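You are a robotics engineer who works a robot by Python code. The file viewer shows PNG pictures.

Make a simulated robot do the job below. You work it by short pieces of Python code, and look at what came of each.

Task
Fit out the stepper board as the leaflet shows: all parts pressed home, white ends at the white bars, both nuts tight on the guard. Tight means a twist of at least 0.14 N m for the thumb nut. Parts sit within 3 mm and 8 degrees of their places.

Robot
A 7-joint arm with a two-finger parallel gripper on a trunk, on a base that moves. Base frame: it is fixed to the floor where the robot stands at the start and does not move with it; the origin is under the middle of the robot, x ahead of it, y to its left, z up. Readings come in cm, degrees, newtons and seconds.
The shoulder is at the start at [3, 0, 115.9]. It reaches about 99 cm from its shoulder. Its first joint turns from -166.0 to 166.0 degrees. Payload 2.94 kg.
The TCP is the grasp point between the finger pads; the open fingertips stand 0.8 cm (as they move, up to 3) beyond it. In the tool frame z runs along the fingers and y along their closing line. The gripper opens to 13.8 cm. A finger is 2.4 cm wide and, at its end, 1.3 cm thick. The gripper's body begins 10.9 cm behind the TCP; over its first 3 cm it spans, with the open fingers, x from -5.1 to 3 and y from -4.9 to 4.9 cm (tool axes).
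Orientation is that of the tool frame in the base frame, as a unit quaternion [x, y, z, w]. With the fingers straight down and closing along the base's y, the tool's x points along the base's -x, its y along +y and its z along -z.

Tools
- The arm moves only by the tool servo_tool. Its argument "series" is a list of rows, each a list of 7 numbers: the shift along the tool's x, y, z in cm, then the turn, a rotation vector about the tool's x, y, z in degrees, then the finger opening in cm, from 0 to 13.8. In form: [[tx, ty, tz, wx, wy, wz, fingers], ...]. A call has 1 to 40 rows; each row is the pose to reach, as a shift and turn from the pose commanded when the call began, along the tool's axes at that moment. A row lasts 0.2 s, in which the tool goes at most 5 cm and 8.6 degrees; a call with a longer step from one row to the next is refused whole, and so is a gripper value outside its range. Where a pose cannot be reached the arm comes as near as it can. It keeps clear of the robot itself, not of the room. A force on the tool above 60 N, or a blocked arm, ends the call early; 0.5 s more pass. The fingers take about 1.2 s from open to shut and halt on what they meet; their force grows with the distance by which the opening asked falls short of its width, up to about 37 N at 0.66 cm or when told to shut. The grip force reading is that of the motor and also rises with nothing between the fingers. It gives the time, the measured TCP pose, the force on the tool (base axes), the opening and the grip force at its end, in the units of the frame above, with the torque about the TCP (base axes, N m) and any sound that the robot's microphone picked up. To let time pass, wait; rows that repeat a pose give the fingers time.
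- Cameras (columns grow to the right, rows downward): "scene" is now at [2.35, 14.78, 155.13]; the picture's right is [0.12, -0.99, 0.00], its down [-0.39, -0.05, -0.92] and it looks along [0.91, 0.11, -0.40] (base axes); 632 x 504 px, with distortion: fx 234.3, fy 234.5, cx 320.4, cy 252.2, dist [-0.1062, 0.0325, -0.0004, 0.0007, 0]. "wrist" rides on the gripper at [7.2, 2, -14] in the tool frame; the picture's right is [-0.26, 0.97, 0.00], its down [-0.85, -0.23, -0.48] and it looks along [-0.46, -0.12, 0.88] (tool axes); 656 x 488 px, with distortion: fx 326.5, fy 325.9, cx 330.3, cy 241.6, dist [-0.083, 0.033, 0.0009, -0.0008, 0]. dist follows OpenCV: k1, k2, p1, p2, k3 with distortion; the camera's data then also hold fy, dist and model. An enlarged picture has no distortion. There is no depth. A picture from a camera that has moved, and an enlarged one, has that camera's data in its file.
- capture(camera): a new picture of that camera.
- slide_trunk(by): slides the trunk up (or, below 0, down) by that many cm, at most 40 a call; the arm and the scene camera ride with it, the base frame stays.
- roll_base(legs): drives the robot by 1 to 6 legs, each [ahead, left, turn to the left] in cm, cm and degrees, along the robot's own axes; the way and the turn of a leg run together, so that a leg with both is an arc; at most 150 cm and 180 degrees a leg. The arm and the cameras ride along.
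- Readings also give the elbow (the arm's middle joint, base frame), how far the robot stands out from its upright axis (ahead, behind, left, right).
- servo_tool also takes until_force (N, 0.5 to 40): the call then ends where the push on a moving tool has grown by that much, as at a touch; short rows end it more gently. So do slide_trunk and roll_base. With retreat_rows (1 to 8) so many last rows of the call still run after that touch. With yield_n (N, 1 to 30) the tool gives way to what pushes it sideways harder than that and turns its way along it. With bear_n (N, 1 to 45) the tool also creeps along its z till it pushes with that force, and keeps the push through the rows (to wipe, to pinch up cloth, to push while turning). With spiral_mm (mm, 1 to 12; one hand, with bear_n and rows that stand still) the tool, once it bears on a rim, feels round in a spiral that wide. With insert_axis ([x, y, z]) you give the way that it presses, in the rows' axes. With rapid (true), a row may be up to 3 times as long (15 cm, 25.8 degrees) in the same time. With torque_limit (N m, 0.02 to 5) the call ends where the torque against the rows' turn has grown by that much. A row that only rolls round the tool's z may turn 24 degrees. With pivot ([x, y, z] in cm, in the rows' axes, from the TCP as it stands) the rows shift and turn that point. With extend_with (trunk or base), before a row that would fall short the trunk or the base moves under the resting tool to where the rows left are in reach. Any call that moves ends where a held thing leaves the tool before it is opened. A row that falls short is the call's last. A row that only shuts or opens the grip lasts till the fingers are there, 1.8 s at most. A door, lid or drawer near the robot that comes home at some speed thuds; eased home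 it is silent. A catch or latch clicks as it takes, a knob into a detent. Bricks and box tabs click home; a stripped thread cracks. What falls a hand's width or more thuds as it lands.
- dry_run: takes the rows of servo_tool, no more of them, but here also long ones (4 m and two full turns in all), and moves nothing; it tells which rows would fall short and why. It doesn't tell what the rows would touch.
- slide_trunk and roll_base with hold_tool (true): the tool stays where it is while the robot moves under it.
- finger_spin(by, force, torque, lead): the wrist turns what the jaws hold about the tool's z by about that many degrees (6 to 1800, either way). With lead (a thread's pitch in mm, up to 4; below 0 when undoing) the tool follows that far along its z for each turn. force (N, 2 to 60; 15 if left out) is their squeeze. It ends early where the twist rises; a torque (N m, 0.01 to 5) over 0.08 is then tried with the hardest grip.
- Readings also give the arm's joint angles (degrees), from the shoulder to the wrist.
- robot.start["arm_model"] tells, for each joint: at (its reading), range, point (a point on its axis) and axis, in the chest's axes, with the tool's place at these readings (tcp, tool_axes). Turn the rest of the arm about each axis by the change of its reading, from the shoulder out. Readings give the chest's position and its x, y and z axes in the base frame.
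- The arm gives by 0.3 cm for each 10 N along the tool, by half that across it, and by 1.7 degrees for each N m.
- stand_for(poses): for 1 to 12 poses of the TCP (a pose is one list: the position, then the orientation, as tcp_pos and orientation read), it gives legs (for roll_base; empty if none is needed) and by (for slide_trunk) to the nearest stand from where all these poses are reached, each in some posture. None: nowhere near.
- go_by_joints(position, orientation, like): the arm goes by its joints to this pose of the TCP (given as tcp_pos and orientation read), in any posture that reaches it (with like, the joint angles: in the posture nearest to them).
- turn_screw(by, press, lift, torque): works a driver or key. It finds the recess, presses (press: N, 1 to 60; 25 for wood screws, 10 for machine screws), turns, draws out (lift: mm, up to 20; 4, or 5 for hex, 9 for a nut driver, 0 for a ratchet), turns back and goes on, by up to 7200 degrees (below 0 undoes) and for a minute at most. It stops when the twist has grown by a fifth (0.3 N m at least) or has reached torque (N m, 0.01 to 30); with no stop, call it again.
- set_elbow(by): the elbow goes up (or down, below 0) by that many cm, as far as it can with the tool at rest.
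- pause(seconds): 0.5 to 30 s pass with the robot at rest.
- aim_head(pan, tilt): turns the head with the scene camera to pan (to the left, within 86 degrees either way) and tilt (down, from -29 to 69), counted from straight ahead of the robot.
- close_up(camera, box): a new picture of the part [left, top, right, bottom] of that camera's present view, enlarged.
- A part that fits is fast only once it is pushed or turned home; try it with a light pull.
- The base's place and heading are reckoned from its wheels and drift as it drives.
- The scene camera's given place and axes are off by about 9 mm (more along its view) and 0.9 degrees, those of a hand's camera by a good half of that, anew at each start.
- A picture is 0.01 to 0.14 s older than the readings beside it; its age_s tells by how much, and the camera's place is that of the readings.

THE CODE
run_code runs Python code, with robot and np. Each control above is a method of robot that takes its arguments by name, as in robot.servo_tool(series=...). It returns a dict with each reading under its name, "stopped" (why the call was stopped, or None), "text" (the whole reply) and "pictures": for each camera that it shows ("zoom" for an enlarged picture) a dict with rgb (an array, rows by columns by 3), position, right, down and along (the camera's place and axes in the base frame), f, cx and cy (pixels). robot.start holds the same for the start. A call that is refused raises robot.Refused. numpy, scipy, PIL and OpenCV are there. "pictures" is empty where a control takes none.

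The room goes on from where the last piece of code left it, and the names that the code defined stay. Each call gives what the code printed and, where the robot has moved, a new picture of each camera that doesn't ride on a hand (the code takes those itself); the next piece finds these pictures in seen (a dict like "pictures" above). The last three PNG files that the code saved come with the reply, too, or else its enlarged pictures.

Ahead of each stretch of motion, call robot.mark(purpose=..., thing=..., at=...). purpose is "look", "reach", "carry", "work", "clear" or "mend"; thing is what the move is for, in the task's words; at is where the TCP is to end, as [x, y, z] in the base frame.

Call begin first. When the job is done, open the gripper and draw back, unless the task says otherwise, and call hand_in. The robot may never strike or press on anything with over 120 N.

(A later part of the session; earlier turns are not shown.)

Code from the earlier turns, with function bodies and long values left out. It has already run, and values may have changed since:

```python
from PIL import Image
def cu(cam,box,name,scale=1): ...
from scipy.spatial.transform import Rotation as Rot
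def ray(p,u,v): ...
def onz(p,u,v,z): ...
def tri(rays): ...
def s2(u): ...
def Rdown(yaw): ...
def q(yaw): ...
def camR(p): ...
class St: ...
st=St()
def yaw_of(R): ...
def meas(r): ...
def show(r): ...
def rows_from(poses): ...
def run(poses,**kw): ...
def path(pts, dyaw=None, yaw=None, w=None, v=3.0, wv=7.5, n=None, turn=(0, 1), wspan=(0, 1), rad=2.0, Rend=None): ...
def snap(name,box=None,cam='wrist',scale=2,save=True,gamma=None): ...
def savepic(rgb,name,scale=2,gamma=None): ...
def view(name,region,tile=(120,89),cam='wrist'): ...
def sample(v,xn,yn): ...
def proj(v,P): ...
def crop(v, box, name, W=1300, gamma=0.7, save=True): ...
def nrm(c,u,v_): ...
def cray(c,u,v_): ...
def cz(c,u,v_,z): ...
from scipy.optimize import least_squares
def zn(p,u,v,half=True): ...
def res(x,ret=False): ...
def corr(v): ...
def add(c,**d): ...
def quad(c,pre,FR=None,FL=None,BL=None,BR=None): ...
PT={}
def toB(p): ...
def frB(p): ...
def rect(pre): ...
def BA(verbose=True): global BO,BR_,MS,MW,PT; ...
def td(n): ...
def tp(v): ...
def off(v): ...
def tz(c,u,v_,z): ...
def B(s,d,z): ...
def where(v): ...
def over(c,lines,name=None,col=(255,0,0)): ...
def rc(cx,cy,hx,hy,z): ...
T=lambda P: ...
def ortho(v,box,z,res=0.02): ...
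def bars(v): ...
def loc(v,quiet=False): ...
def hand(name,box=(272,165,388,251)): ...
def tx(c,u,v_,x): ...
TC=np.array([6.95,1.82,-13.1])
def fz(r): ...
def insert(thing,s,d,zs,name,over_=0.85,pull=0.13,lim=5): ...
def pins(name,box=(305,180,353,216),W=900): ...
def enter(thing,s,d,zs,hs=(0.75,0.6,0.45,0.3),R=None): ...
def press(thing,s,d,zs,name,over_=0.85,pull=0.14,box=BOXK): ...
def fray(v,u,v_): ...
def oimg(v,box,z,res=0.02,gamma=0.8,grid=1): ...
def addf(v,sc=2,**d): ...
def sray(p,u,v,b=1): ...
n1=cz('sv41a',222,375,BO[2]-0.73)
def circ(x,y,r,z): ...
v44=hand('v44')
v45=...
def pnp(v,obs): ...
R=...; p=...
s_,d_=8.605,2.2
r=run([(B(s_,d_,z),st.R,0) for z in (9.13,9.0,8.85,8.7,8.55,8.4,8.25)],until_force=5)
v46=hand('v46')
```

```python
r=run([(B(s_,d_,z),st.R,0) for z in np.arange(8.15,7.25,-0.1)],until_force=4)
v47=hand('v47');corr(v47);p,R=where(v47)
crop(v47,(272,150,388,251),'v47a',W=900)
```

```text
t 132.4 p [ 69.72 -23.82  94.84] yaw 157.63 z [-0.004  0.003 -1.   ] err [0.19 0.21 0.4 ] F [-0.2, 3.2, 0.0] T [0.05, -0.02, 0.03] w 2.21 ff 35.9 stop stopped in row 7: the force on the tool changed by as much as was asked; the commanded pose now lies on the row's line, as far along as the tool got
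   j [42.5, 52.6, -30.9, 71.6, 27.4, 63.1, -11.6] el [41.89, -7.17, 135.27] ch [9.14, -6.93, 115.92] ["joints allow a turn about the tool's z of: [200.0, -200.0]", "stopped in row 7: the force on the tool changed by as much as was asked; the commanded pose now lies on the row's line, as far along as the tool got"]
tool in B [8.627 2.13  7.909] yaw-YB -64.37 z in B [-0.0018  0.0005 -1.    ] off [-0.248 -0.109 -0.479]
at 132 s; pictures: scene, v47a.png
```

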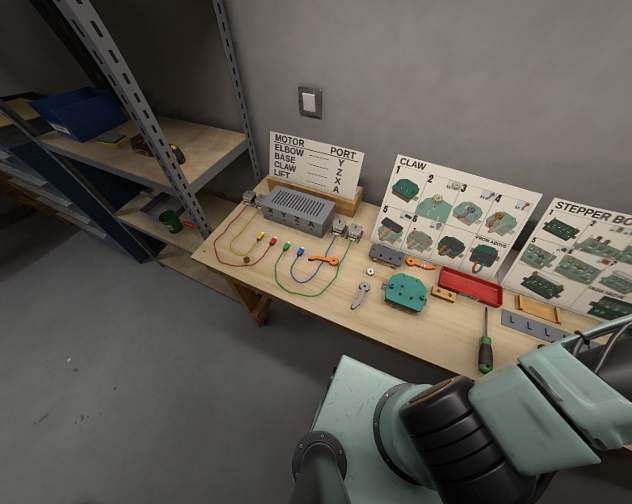

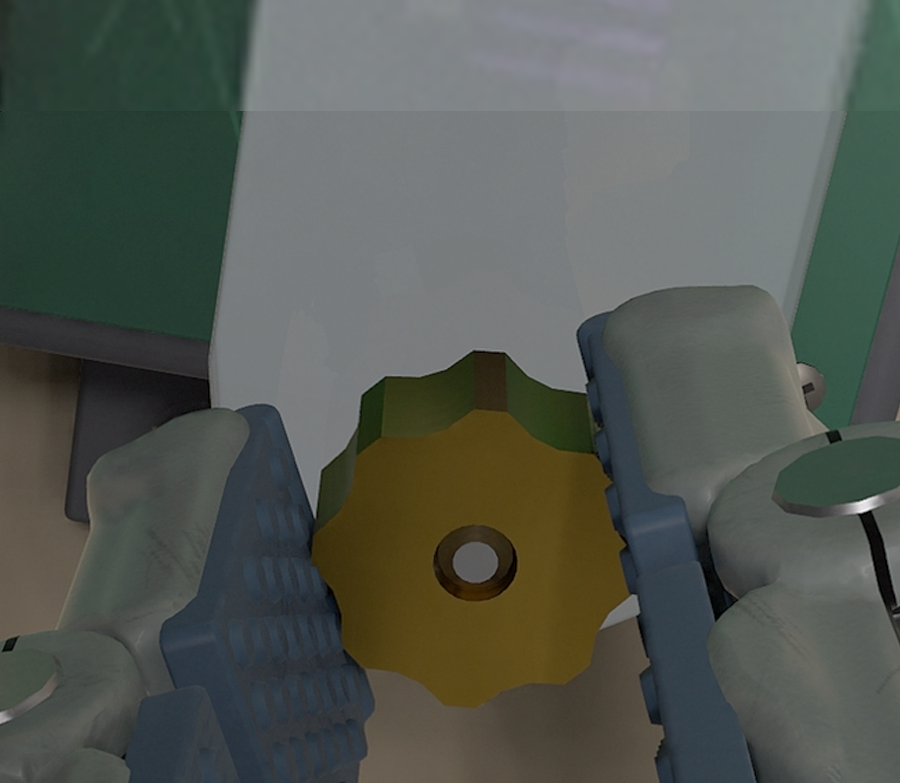

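```python
robot.mark(purpose="work",thing="thumb nut",at=B(s_,d_,7.35).tolist())
r=robot.finger_spin(by=360,lead=0.8,torque=0.2);st.last=r;print(r['text'])
v48=hand('v48');corr(v48);p,R=where(v48)
crop(v48,(272,150,388,251),'v48a',W=900)
```

```text
t: 144.4
tcp_pos: [69.76, -23.82, 94.63]
orientation: [0.981, -0.195, -0.004, -0.005]
wrist_force: [0.4, 1.0, -0.2]
mean force: [-0.17, 0.13, -0.66]
ft_torque: [-0.05, 0.0, -0.03]
width: 3.24
finger_force: 0.1
joint angles: [33.1, 60.1, -51.7, 71.1, 46.8, 70.3, 158.7]
elbow: [43.81, -2.71, 131.7]
trunk travel left (down, up): [-37.8, 7.6]
robot x, y, heading: [9.34, -7.12, 41.9]
stands out: [39.4, 28.3, 28.3, 62.6]
chest position: [9.14, -6.94, 115.96]
chest axes: [[0.7447, 0.6674, -0.0001], [-0.6674, 0.7447, 0.0], [0.0001, 0.0001, 1.0]]
head pan, tilt: [25.1, 54.3]
fingers rolled: 360.0
strokes: 3
tool in B [8.529 2.051 7.835] yaw-YB 115.47 z in B [-0.0108  0.0052 -0.9999] off [-0.124 -0.129 -0.405]
at 144 s; pictures: scene, v48a.png
```

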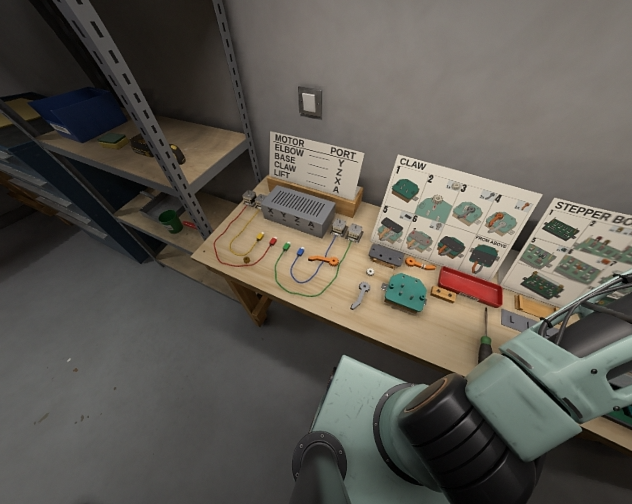

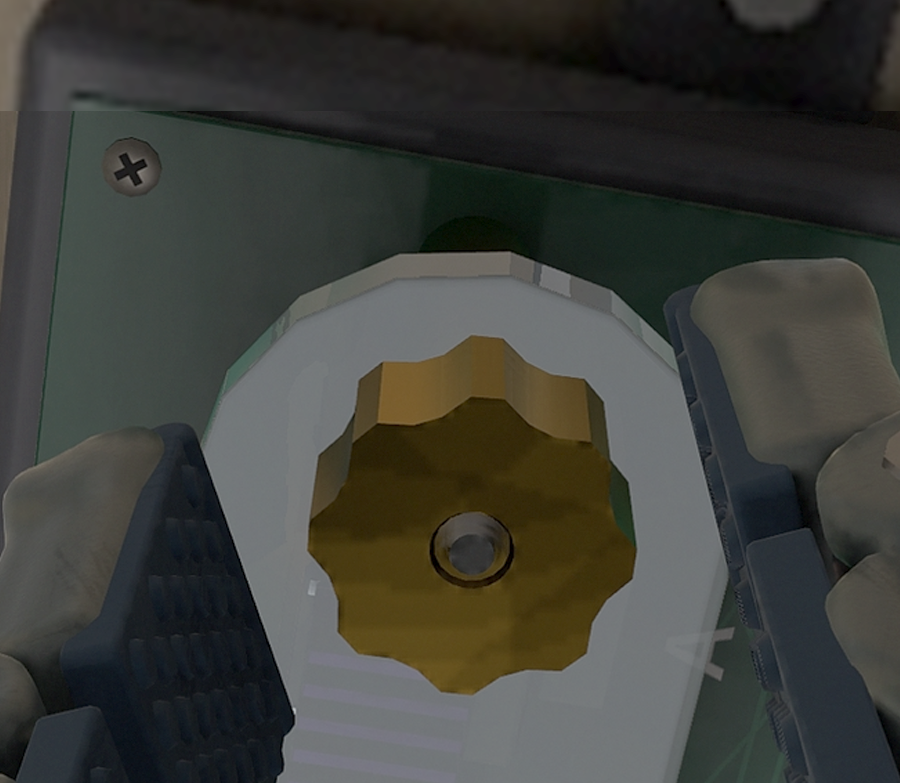

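```python
r=robot.finger_spin(by=1800,lead=0.8,torque=0.22);st.last=r;print(r['text'])
v49=hand('v49');corr(v49);p,R=where(v49)
crop(v49,(272,150,388,251),'v49a',W=900);savepic(v49['full']['rgb'],'a',1.5)
```

```text
t: 194.3
tcp_pos: [69.69, -23.9, 94.52]
orientation: [0.384, 0.923, 0.005, -0.004]
wrist_force: [-0.9, 1.0, -0.2]
mean force: [0.54, 0.12, 0.36]
ft_torque: [-0.01, -0.04, 0.01]
width: 3.24
finger_force: 0.1
joint angles: [51.3, 50.4, -15.3, 71.1, 14.2, 60.6, 18.8]
elbow: [40.83, -10.62, 135.97]
trunk travel left (down, up): [-37.9, 7.5]
robot x, y, heading: [9.33, -7.12, 41.9]
stands out: [38.7, 28.3, 28.3, 58.3]
chest position: [9.14, -6.95, 115.96]
chest axes: [[0.7447, 0.6673, 0.0], [-0.6673, 0.7447, 0.0], [0.0, 0.0, 1.0]]
head pan, tilt: [25.1, 54.3]
fingers rolled: 1084.0
strokes: 9
stopped: the twist at the wrist rose to the torque asked for
tool in B [8.595 2.021 7.496] yaw-YB -87.42 z in B [-0.0102  0.0072 -0.9999] off [-0.145 -0.059 -0.066]
at 194 s; pictures: scene, v49a.png, a.png
```

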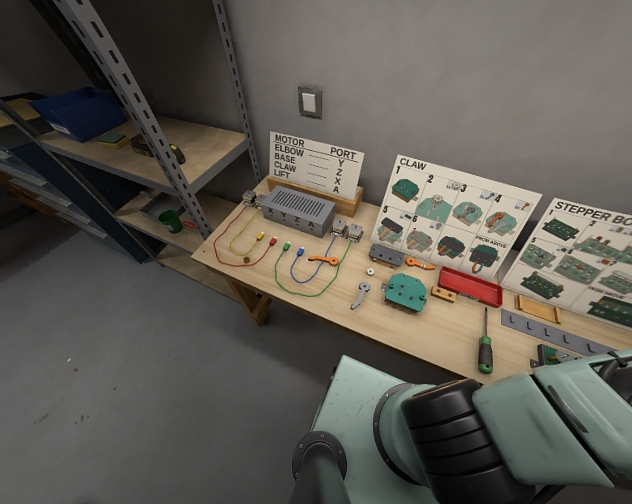

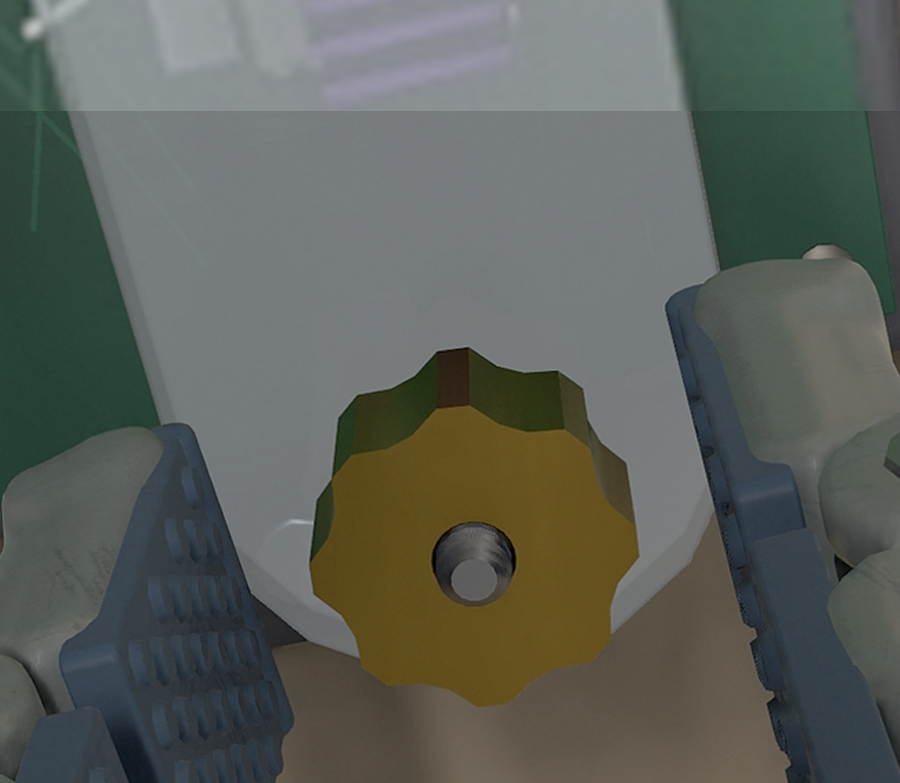

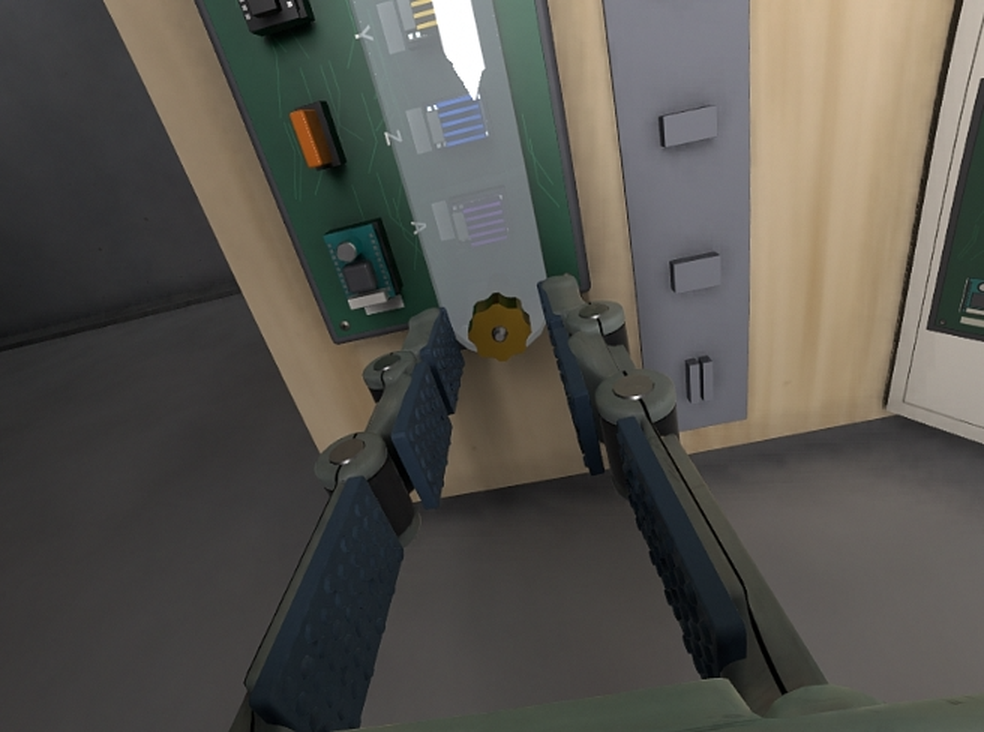

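```python
def dz(c,a,b,z0):
    A=tz(c,*a,z0);d=td(nrm(c,*b));t=(A[:2]-TC[:2])@d[:2]/(d[:2]@d[:2]);return (TC+t*d)[2]-z0
print('nut height',dz('v49a',(453,406),(453,349),2.15),dz('v47a',(490,410),(489,351),2.15))
v=view('v49z',(315,200,353,240),tile=(38,40));v['o'],v['R']=v49['o'],v49['R'];crop(v,(308,190,360,245),'v49z',W=900)
print('protrusion',-dz('v49a',(474,560),(473,579),2.15),-dz('v48a',(472,550),(471,553),2.15),-dz('v47a',(475,563),(475,562),2.15))
```

```text
nut height 1.039269439545269 1.0741447490089198
protrusion 0.2914420422103947 0.04678429916797944 -0.015568564770195525
at 194 s; pictures: v49z.png
```

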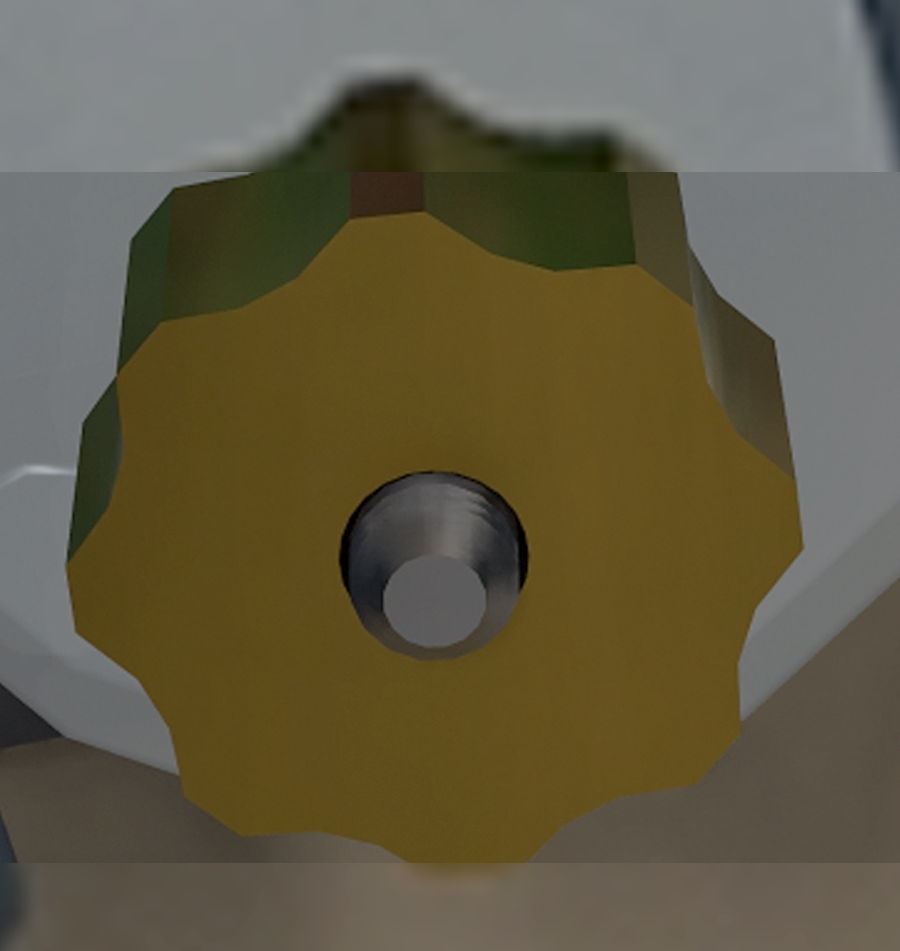

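```python
def resync(v):
    p,R=tp(v);st.p=(p+np.array(st.last['tcp_pos']))/2;st.R=R.copy();st.w=st.last['width'];v['cmd']=(st.p.copy(),st.R.copy())
resync(v49)
OF=np.array([0,0,0.0])
c=toB(n1)+[-0.3,0,0]
robot.mark(purpose="clear",thing="thumb nut",at=(st.p+[0,0,5]).tolist())
robot.mark(purpose="reach",thing="second thumb nut",at=B(c[0],c[1],1.38).tolist())
poses=path([st.p+[0,0,5.5],B(-44,9,14),B(c[0],c[1],11),B(c[0],c[1],4.0)],v=4.2,rad=4,yaw=259,dyaw=125,w=3.0,turn=(0.1,0.9))
print(len(poses),robot.dry_run(series=rows_from(poses))['text'])
r=run(poses)
v50=hand('v50',(272,150,388,236));corr(v50);p,R=where(v50)
crop(v50,(272,150,388,236),'v50a',W=900)
Image.fromarray(oimg(v50,(-108,-95,-9,3),-0.8,res=0.015)).save('a.png')
```

```text
31 every row is in reach
t 200.9 p [-8.06 54.39 91.04] yaw 259.04 z [-0.003  0.    -1.   ] err [-0.12  0.16  0.03] F [0.2, 0.2, -0.5] T [-0.01, 0.0, -0.04] w 2.98 ff 0.1 stop None
   j [-53.0, 56.3, 24.4, 68.7, -23.3, 59.7, 42.3] el [7.41, 26.4, 133.23] ch [9.14, -6.95, 115.95] ["joints allow a turn about the tool's z of: [170.0, -230.0]"]
tool in B [-101.574   -3.199    4.023] yaw-YB 36.86 z in B [-0.0011  0.0013 -1.    ] off [ 0.091 -0.071 -0.023]
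at 201 s; pictures: scene, v50a.png, a.png
```

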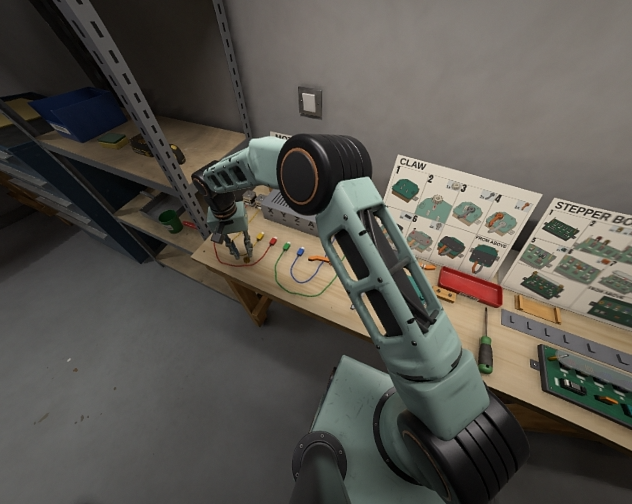

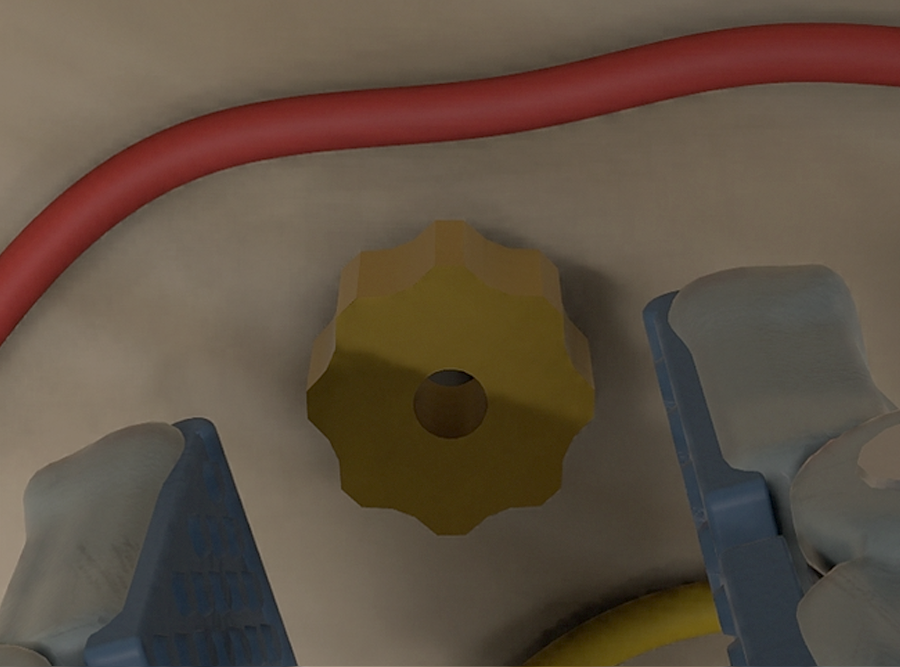

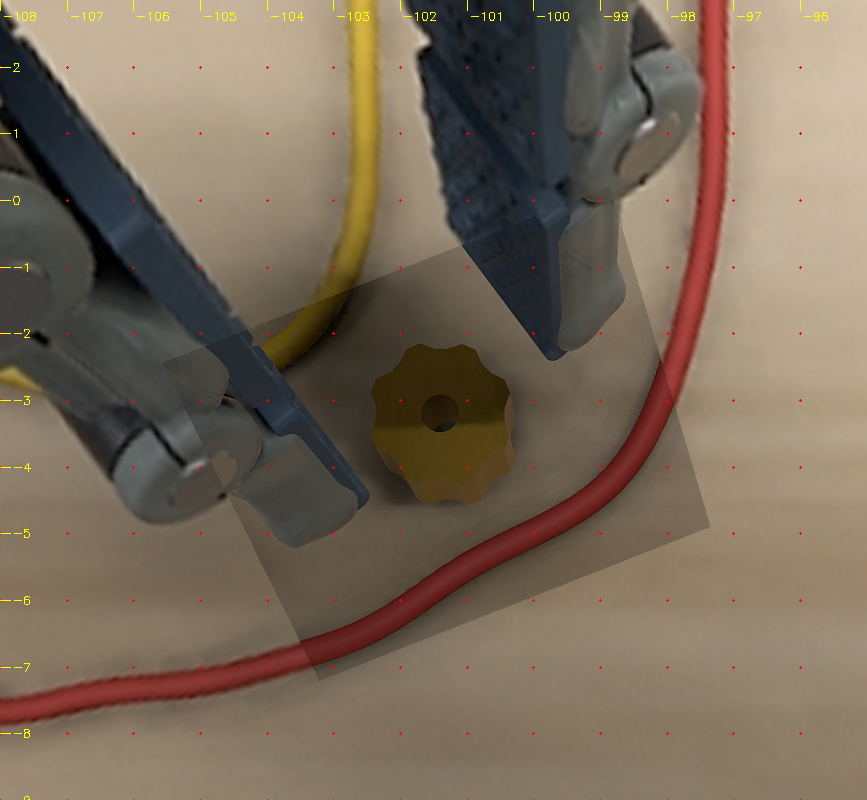

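```python
def nutz(c,t,b,l,r_):
    k=(np.linalg.norm(td(nrm(c,*t))-td(nrm(c,*b)))+np.linalg.norm(td(nrm(c,*l))-td(nrm(c,*r_))))/2
    return 2.19/k+TC[2]
za=nutz('v42a',(501,120),(473,393),(343,248),(632,274));zb=nutz('v50a',(449,266),(452,535),(307,404),(595,405));zc=nutz('v43a',(491,294),(461,592),(312,434),(640,462))
print(za,zb,zc)
g=p+R@tz('v50a',450,404,zb);print(toB(g))
OF=off(v50);c=toB(g)
r=run(path([B(c[0],c[1],2.8),B(c[0],c[1],np.clip(c[2]+zc,1.25,1.45))],v=1.0,rad=0.6,w=2.7),until_force=8)
v51=hand('v51');corr(v51);p,R=where(v51)
crop(v51,(272,165,388,251),'v51a',W=900)
over('v51a',[T(circ(0,0,1.1,2.13)),T(circ(0,0,0.275,2.13))])
```

```text
4.860968207988192 4.957567342875711 2.1423356936282936
[-101.42386706   -3.14234617   -0.93448963]
t 202.6 p [-7.73 54.2  88.35] yaw 259.04 z [-0.003  0.    -1.   ] err [0.07 0.05 0.11] F [-0.3, -1.1, 0.1] T [0.0, 0.02, -0.03] w 2.66 ff 0.0 stop None
   j [-53.1, 58.3, 23.6, 69.4, -23.9, 56.8, 42.5] el [6.98, 27.15, 132.2] ch [9.14, -6.95, 115.95] ["joints allow a turn about the tool's z of: [170.0, -230.0]"]
tool in B [-101.416   -3.194    1.416] yaw-YB 36.75 z in B [-0.0028 -0.0004 -1.    ] off [ 0.124 -0.031 -0.189]
at 203 s; pictures: scene, v51a.png
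```

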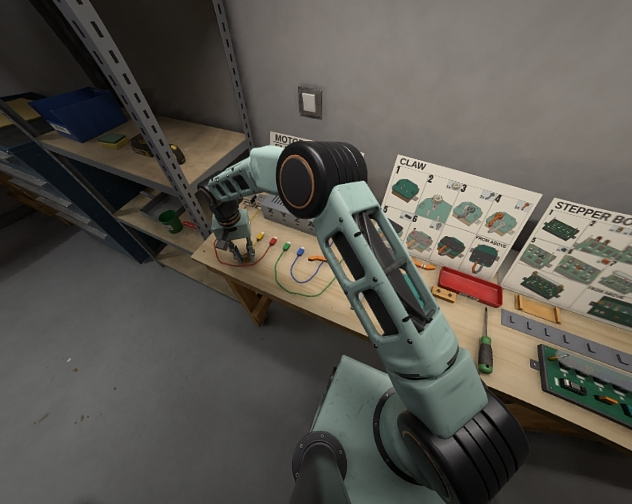

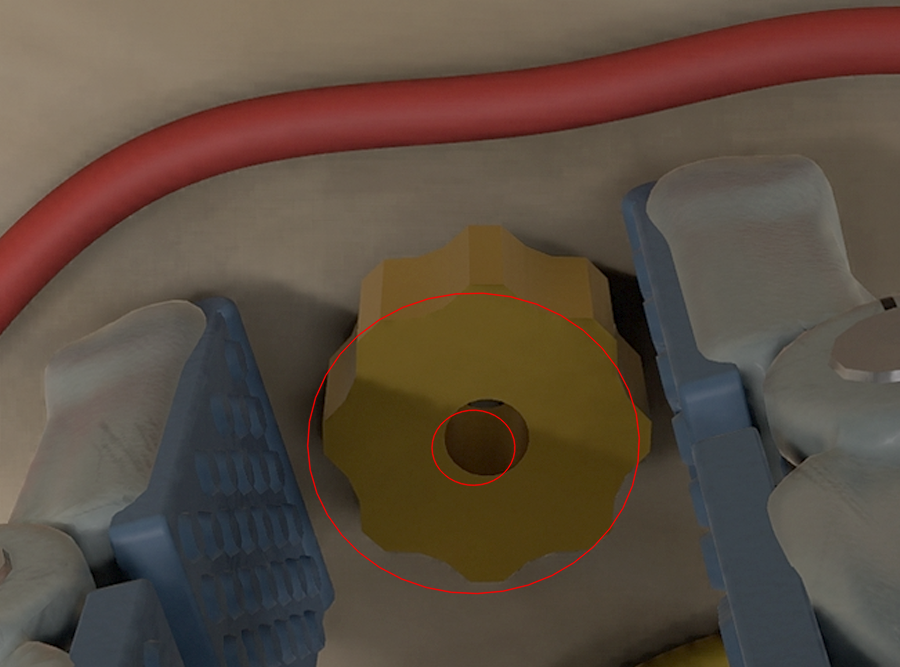

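```python
zn_=nutz('v51a',(486,285),(488,582),(324,438),(651,440));e=tz('v51a',487,437,zn_);print(zn_,e)
g=st.p+st.R@[e[0],e[1],np.clip(zn_-2.14,0,0.15)]
r=run([(g,st.R,2.7),(g,st.R,0.0)])
v52=hand('v52');corr(v52);p,R=tp(v52)
crop(v52,(272,165,388,251),'v52a',W=700);over('v52a',[T(circ(0,0,1.1,2.13)),T(circ(0,0,0.275,2.13))])
if 2.05<r['width']<2.3 and r['finger_force']>25:
    OF=np.array([-0.08,-0.05,0.05])
    robot.mark(purpose="carry",thing="second thumb nut",at=B(-8.6,2.2,7.7).tolist())
    poses=path([st.p+[0,0,10.5],B(-48,9,13.5),B(-8.6,2.2,12.8),B(-8.6,2.2,9.7)],v=4.2,rad=4)
    print(len(poses),robot.dry_run(series=rows_from(poses))['text'])
    r=run(poses)
    v53=hand('v53');view('v53',(170,70,400,235));loc(v53);p,R=tp(v53)
    crop(v53,(272,150,388,251),'v53a',W=900);over('v53a',[T(circ(0,0,1.1,2.13)),T(circ(0,0,0.275,2.13))])
    crop(v53,(80,20,450,290),'v53b',W=1200)
```

```text
2.301389346522175 [-0.02808862  0.09055569  2.30138935]
t 203.5 p [-7.9  54.24 88.28] yaw 258.97 z [-0.006  0.001 -1.   ] err [-0.02  0.04  0.19] F [-0.6, -0.1, 1.2] T [0.0, 0.03, 0.02] w 2.18 ff 36.9 stop None
   j [-52.4, 58.8, 25.2, 69.2, -25.6, 57.1, 43.5] el [7.71, 27.24, 131.56] ch [9.14, -6.96, 115.93] ["joints allow a turn about the tool's z of: [170.0, -230.0]"]
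28 every row is in reach
t 209.6 p [ 58.27 -11.    96.68] yaw 258.97 z [-0.003  0.    -1.   ] err [ 0.06  0.14 -0.08] F [-0.8, 0.1, -0.3] T [0.01, -0.03, -0.02] w 2.18 ff 36.5 stop None
   j [54.5, 28.2, 6.6, 106.6, -4.3, 45.6, -82.8] el [30.91, -8.77, 145.98] ch [9.14, -6.95, 115.99] ["joints allow a turn about the tool's z of: [310.0, -130.0]"]
v53 XYZAK cost 5.1 [ 0.08  0.06 -0.09] tool in B [-8.604  2.226  9.747] yaw-YB 36.86 z in B [-0.0022  0.0009 -1.    ] off [-0.097 -0.07   0.003]
at 210 s; pictures: scene, v52a.png, v53a.png, v53b.png
```

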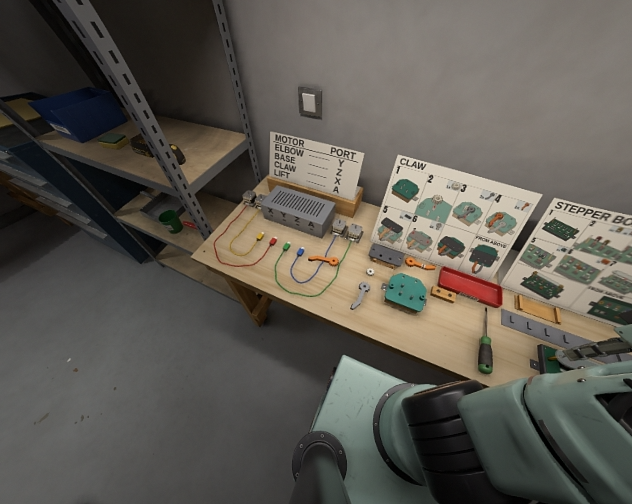

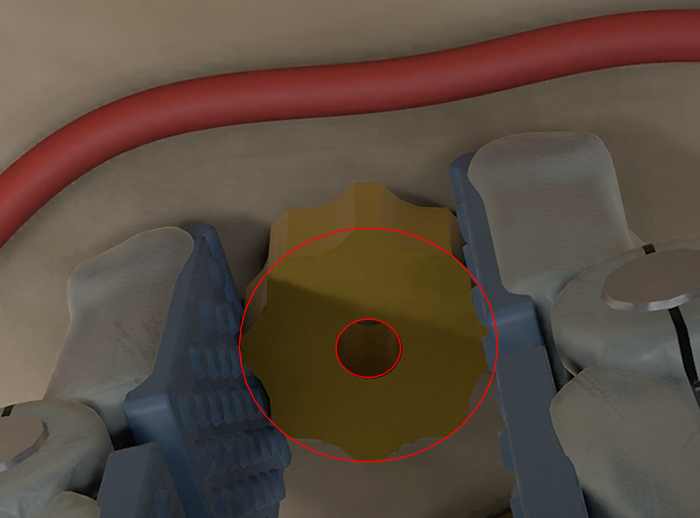

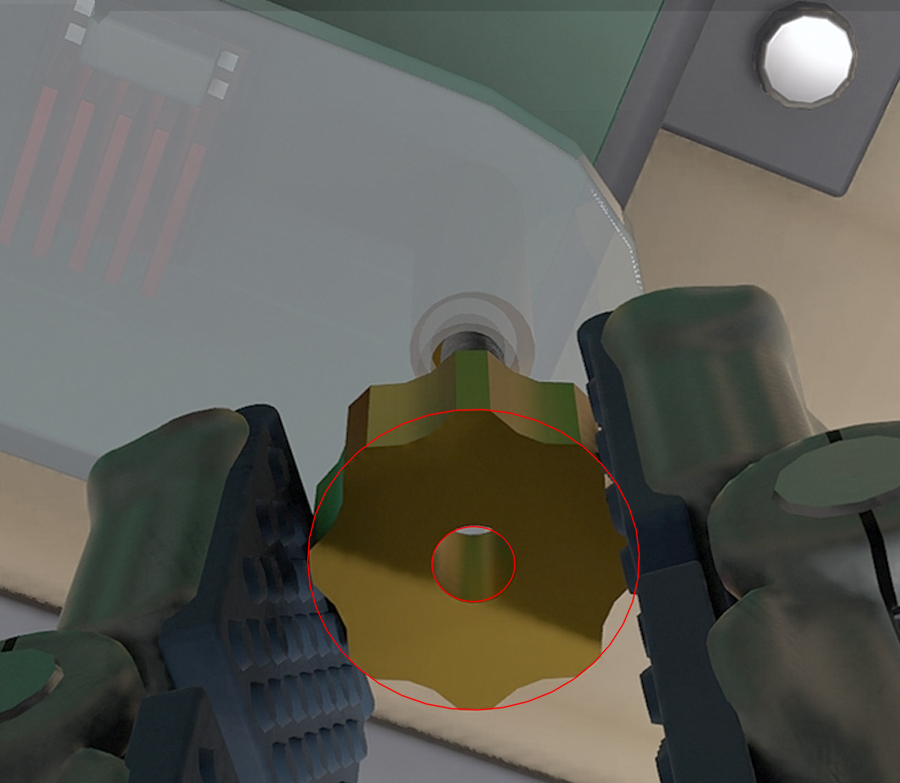

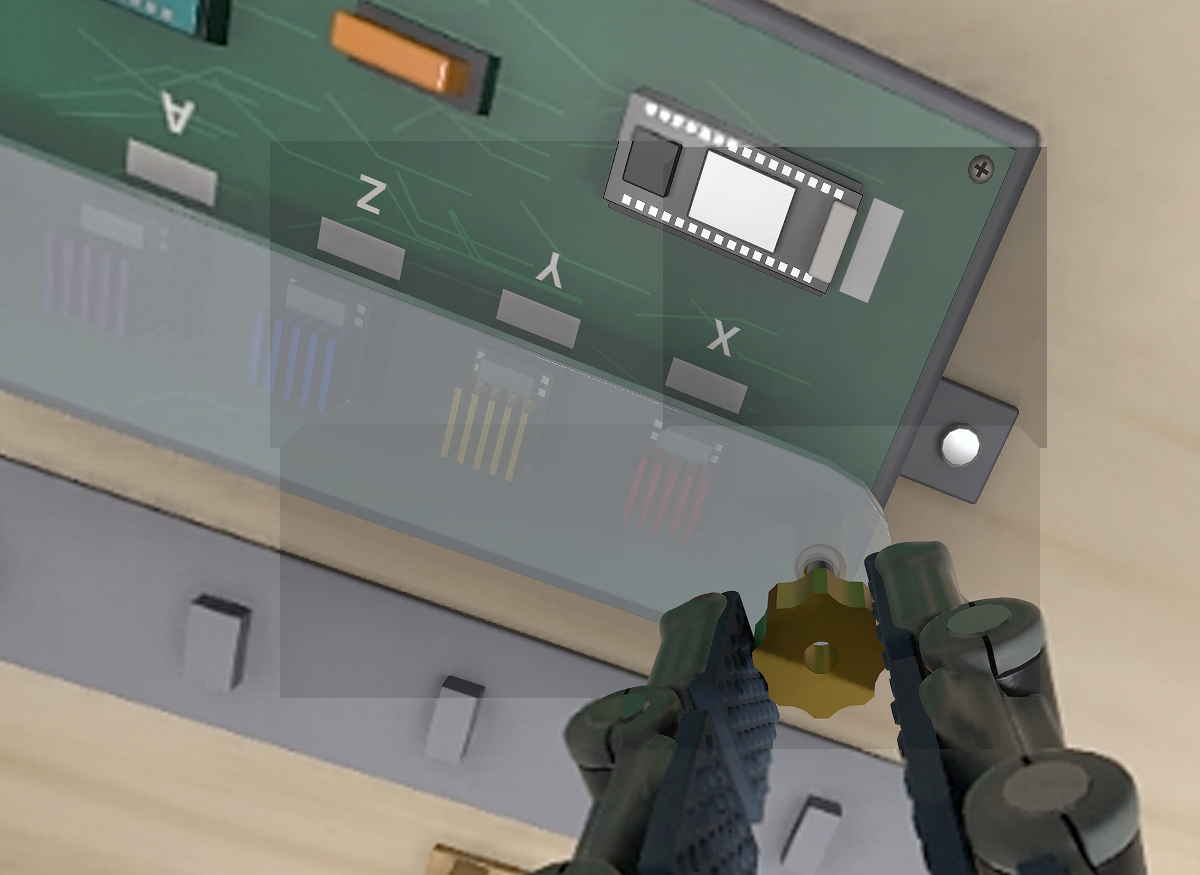

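```python
print(toB(cz('v53a',473,351,BO[2]+3.6)))
OF=off(v53);s_,d_=-8.595,2.2
r=run([(B(s_,d_,z),st.R,0) for z in (9.45,9.1,8.85,8.6,8.35,8.1,7.9,7.78,7.68,7.58,7.48,7.38)],until_force=4.5)
v54=hand('v54');p,R=loc(v54)
crop(v54,(272,150,388,251),'v54a',W=900)
```

```text
[-8.63623364  2.23216167  3.6       ]
t 212.4 p [ 58.24 -11.08  94.82] yaw 258.97 z [-0.006  0.001 -1.   ] err [0.05 0.08 0.43] F [-0.2, 0.6, 1.1] T [0.01, 0.07, -0.02] w 2.18 ff 37.1 stop stopped in row 12: the force on the tool changed by as much as was asked; the commanded pose now lies on the row's line, as far along as the tool got
   j [54.4, 30.1, 6.4, 107.2, -4.6, 43.1, -82.6] el [32.29, -9.24, 145.34] ch [9.14, -6.95, 115.98] ["joints allow a turn about the tool's z of: [310.0, -130.0]", "stopped in row 12: the force on the tool changed by as much as was asked; the commanded pose now lies on the row's line, as far along as the tool got"]
v54 XYZAK cost 4.8 [ 0.14  0.05 -0.03] tool in B [-8.597  2.192  7.89 ] yaw-YB 36.90 z in B [-0.0042 -0.0009 -1.    ] off [-0.089 -0.066 -0.507]
at 212 s; pictures: scene, v54a.png
```

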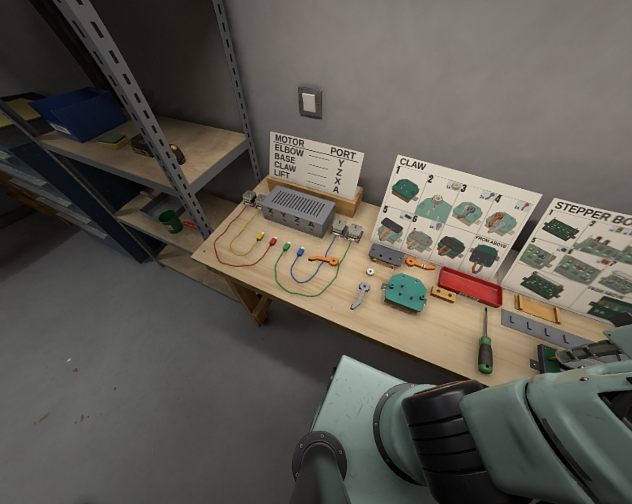

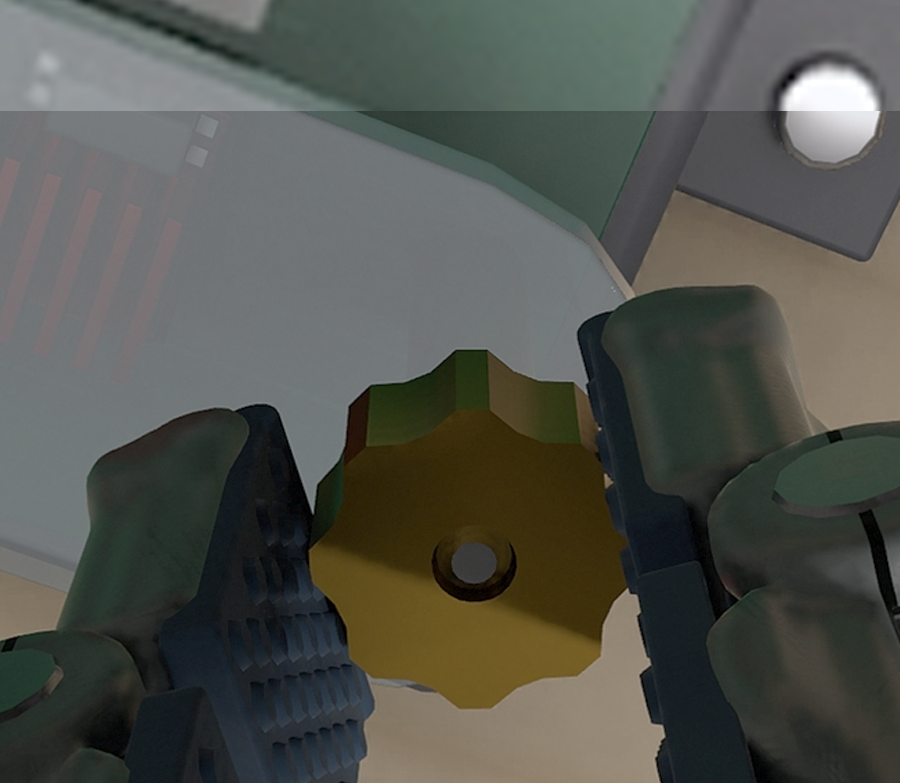

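```python
robot.mark(purpose="work",thing="second thumb nut",at=B(s_,d_,7.5).tolist())
r=robot.finger_spin(by=1800,lead=0.8,torque=0.22);st.last=r;print(r['text'])
v55=hand('v55');p,R=loc(v55)
crop(v55,(272,150,388,251),'v55a',W=900);savepic(v55['full']['rgb'],'a',1.5)
```

```text
t: 272.2
tcp_pos: [58.36, -11.1, 94.46]
orientation: [0.367, 0.93, -0.003, -0.001]
wrist_force: [0.3, -0.1, 0.3]
mean force: [-0.1, 0.17, -0.34]
ft_torque: [-0.03, -0.01, -0.02]
width: 3.28
finger_force: 0.0
joint angles: [31.7, 32.0, -21.8, 107.4, 16.1, 43.8, 22.7]
elbow: [33.27, -2.59, 144.59]
trunk travel left (down, up): [-37.9, 7.5]
robot x, y, heading: [9.34, -7.12, 41.9]
stands out: [38.9, 28.3, 28.3, 40.9]
chest position: [9.13, -6.95, 115.99]
chest axes: [[0.7447, 0.6674, 0.0], [-0.6674, 0.7447, 0.0], [0.0, 0.0, 1.0]]
head pan, tilt: [25.1, 54.3]
fingers rolled: 1437.0
strokes: 11
stopped: the twist at the wrist rose to the torque asked for
loc: too few bars {'K': (np.float64(-7.744391648668137), np.float64(-3.279136069114475), np.float64(1.0120218579234972))}
tool in B [-8.701  2.063  7.512] yaw-YB -85.36 z in B [ 0.002  -0.0041 -1.    ] off [ 0.076 -0.057 -0.129]
at 272 s; pictures: scene, v55a.png, a.png
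```

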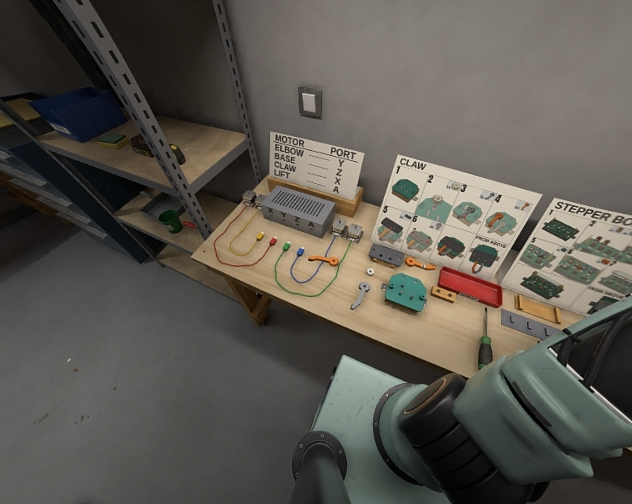

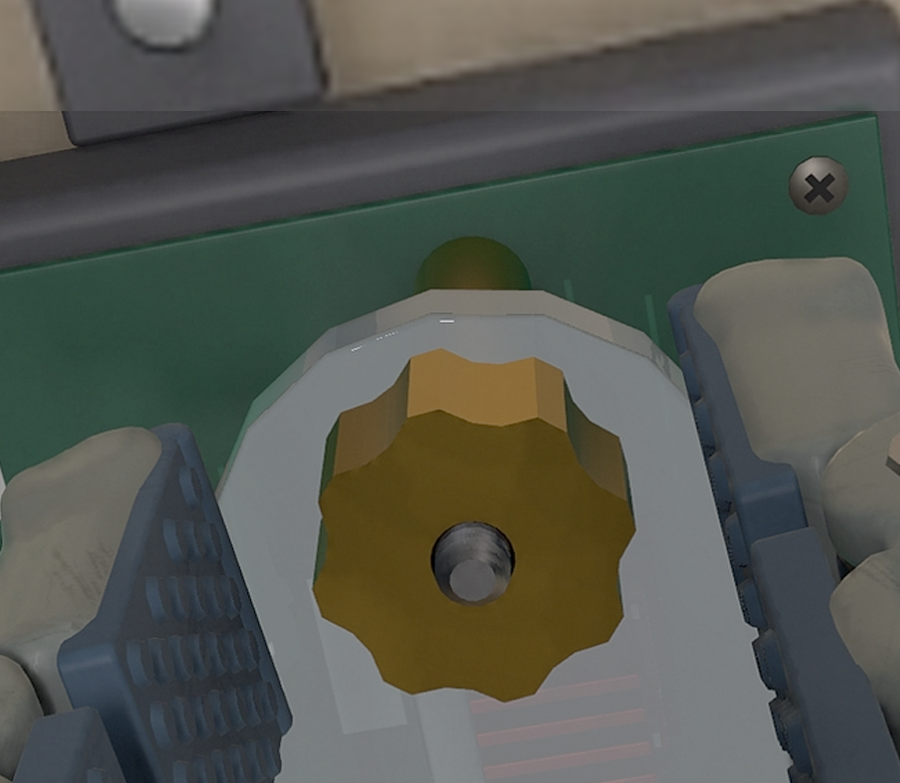

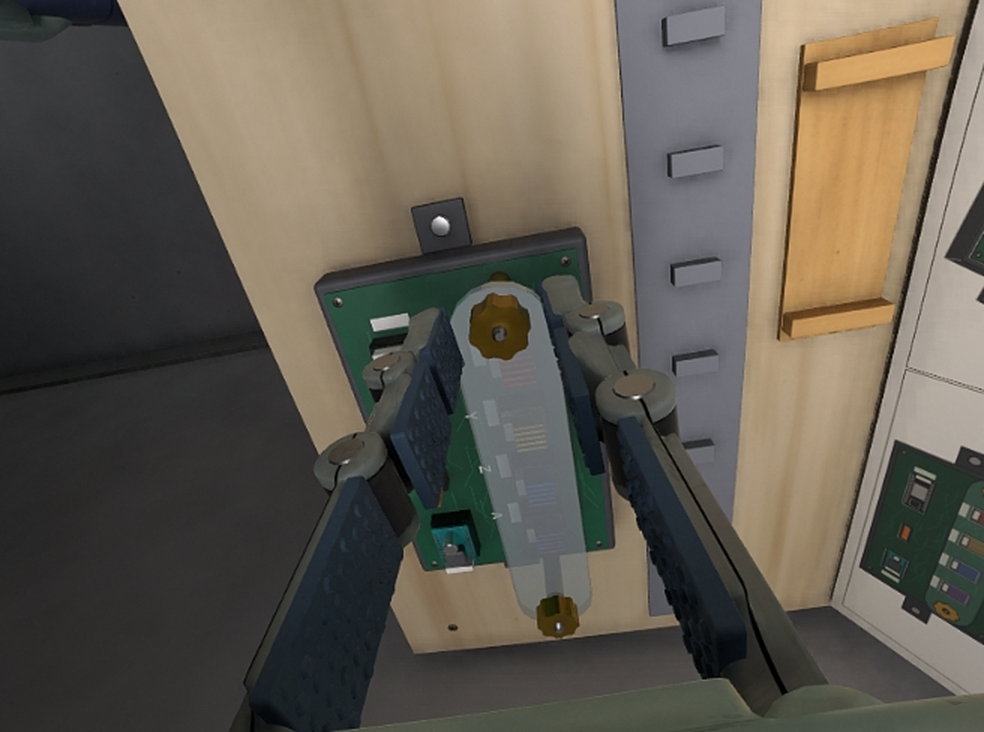

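```python
view('v55',(280,335,400,432),tile=(120,97));crop(v55,(280,335,405,436),'v55b',W=1000)
resync(v55)
OF=np.zeros(3)
g=B(-5,-6,22)
robot.mark(purpose="clear",thing="stepper board",at=g.tolist())
r=run(path([st.p+[0,0,6],g],v=3.2,rad=3,w=13.8,wspan=(0.2,1)))
v56=view('v56',(280,120,560,370));corr(v56)
crop(v56,(270,110,570,380),'v56a',W=1200)
```

```text
t 274.3 p [ 54.65 -19.26 109.04] yaw 136.93 z [ 0.002 -0.001 -1.   ] err [ 0.04 -0.    0.03] F [-0.2, -0.5, -0.6] T [-0.01, -0.02, -0.02] w 13.78 ff 0.0 stop None
   j [36.3, 17.2, -28.5, 102.6, 9.1, 62.4, 17.0] el [25.11, -5.43, 149.37] ch [9.14, -6.95, 115.99] ["joints allow a turn about the tool's z of: [200.0, -200.0]"]
at 274 s; pictures: scene, v55b.png, v56a.png
```

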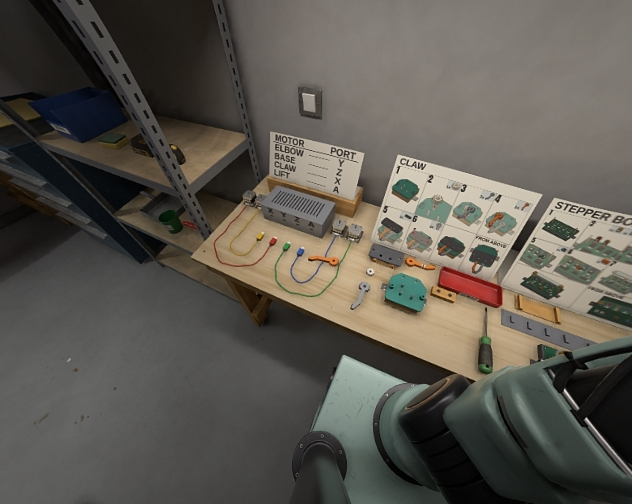

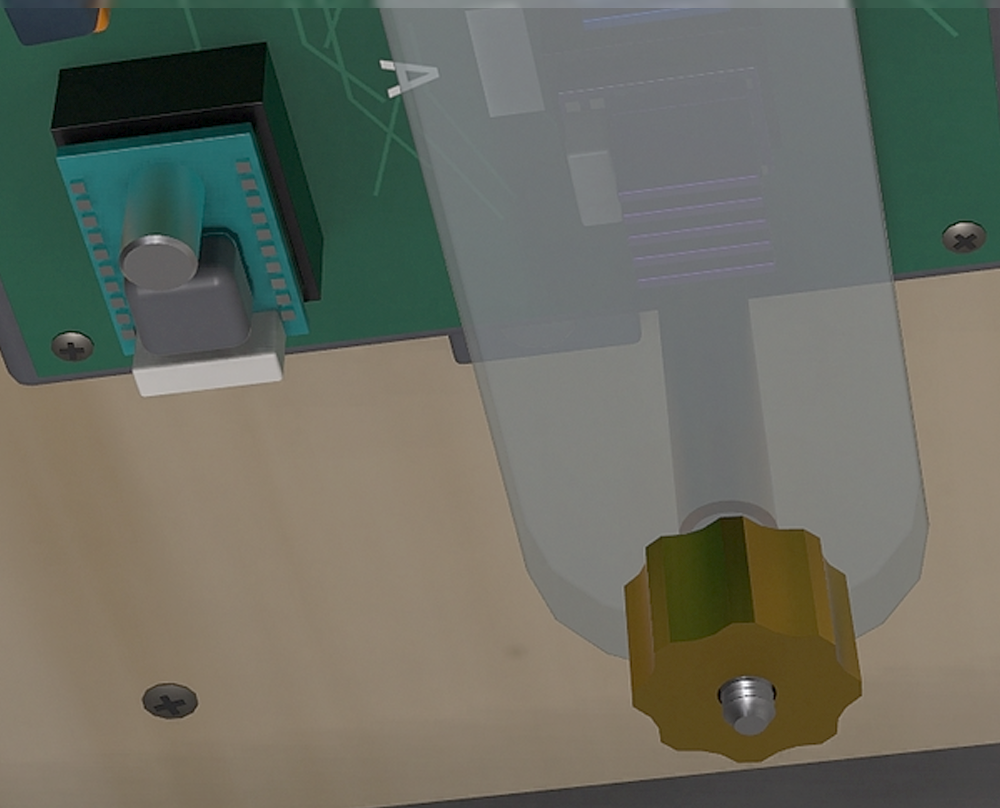

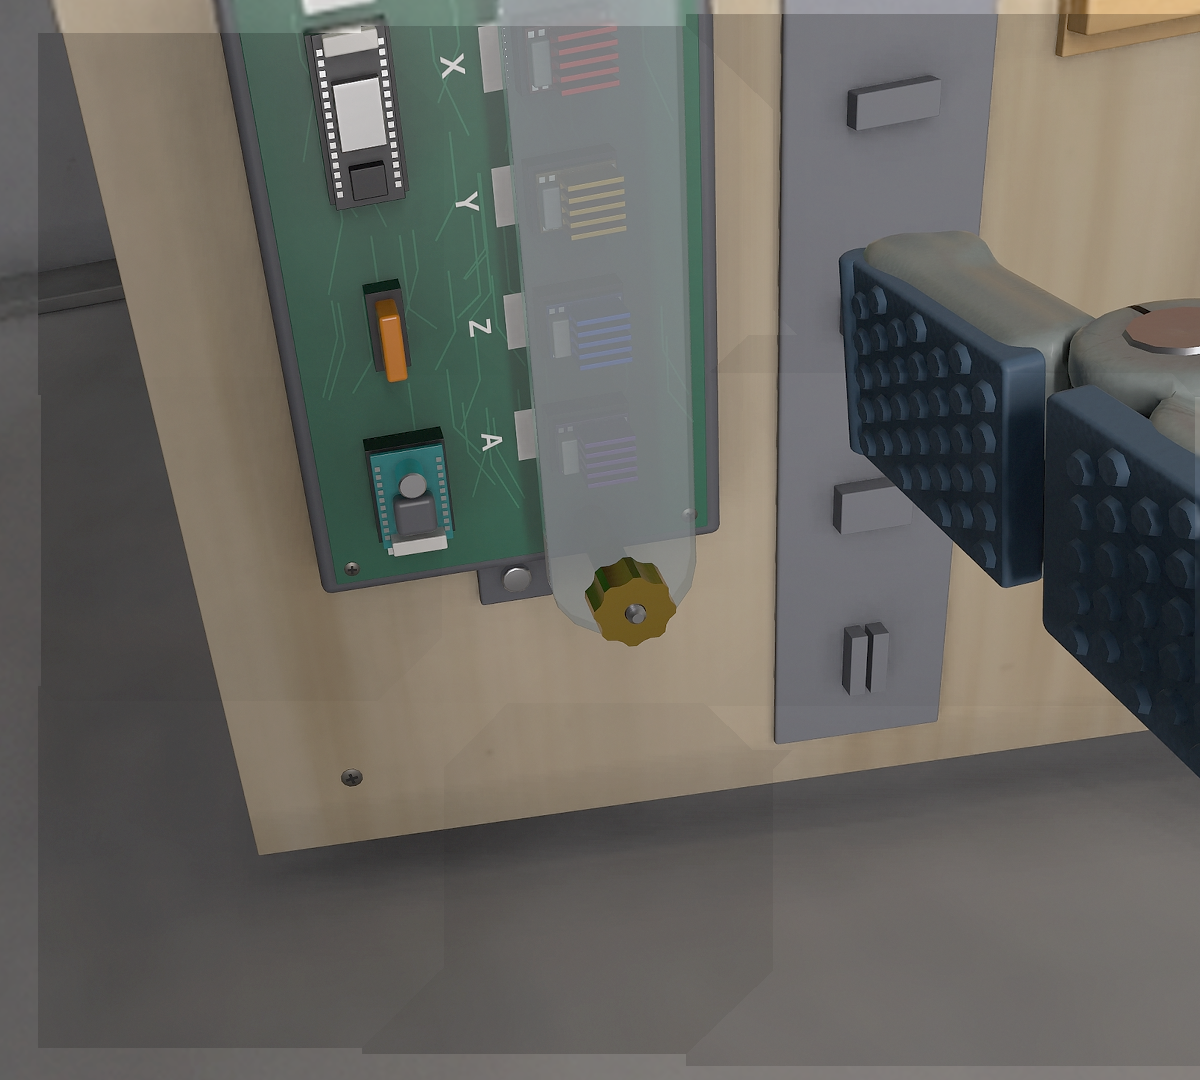

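```python
p,R=pnp(v55,[('v55b','hFR',72,349),('v55b','hBR',965,240),('v55b','hole',170,701),('v55b','postR',750,722),('v55a','hBL',819,187),('v55a','postL',472,580),('v55b','bAFR',490,117),('v55b','bABR',544,109)])
def zat(c,u,w,s):
    o,d=cray(c,u,w);o=toB(o);d=d@BR_;return (o+d*(s-o[0])/d[0]).round(2)
print('shoulder',zat('v55b',728,501,8.1),'nut bottom',zat('v55b',732,517,7.505),'nut top',zat('v55b',740,623,7.505))
print('guard top/bottom at left end',zat('v55a',438,313,-10.0),zat('v55a',434,290,-10.0))
view('v56',(315,60,470,150));crop(v56,(290,50,490,285),'v56b',W=900)
```

```text
[0.14 0.05 0.  ] [-0.04 -0.04  0.16] [0.1 0.7 0.9 0.4 0.5 0.5 1.3 2.3]
tool in B [-8.629  2.223  7.52 ] yaw-YB -85.20 z in B [ 0.0029 -0.0041 -1.    ] off [-0.045 -0.051 -0.039]
shoulder [8.1  2.26 3.58] nut bottom [7.51 2.31 4.18] nut top [7.51 2.27 5.27]
guard top/bottom at left end [-10.     2.23   4.3 ] [-10.     2.19   3.82]
at 274 s; pictures: v56b.png
```

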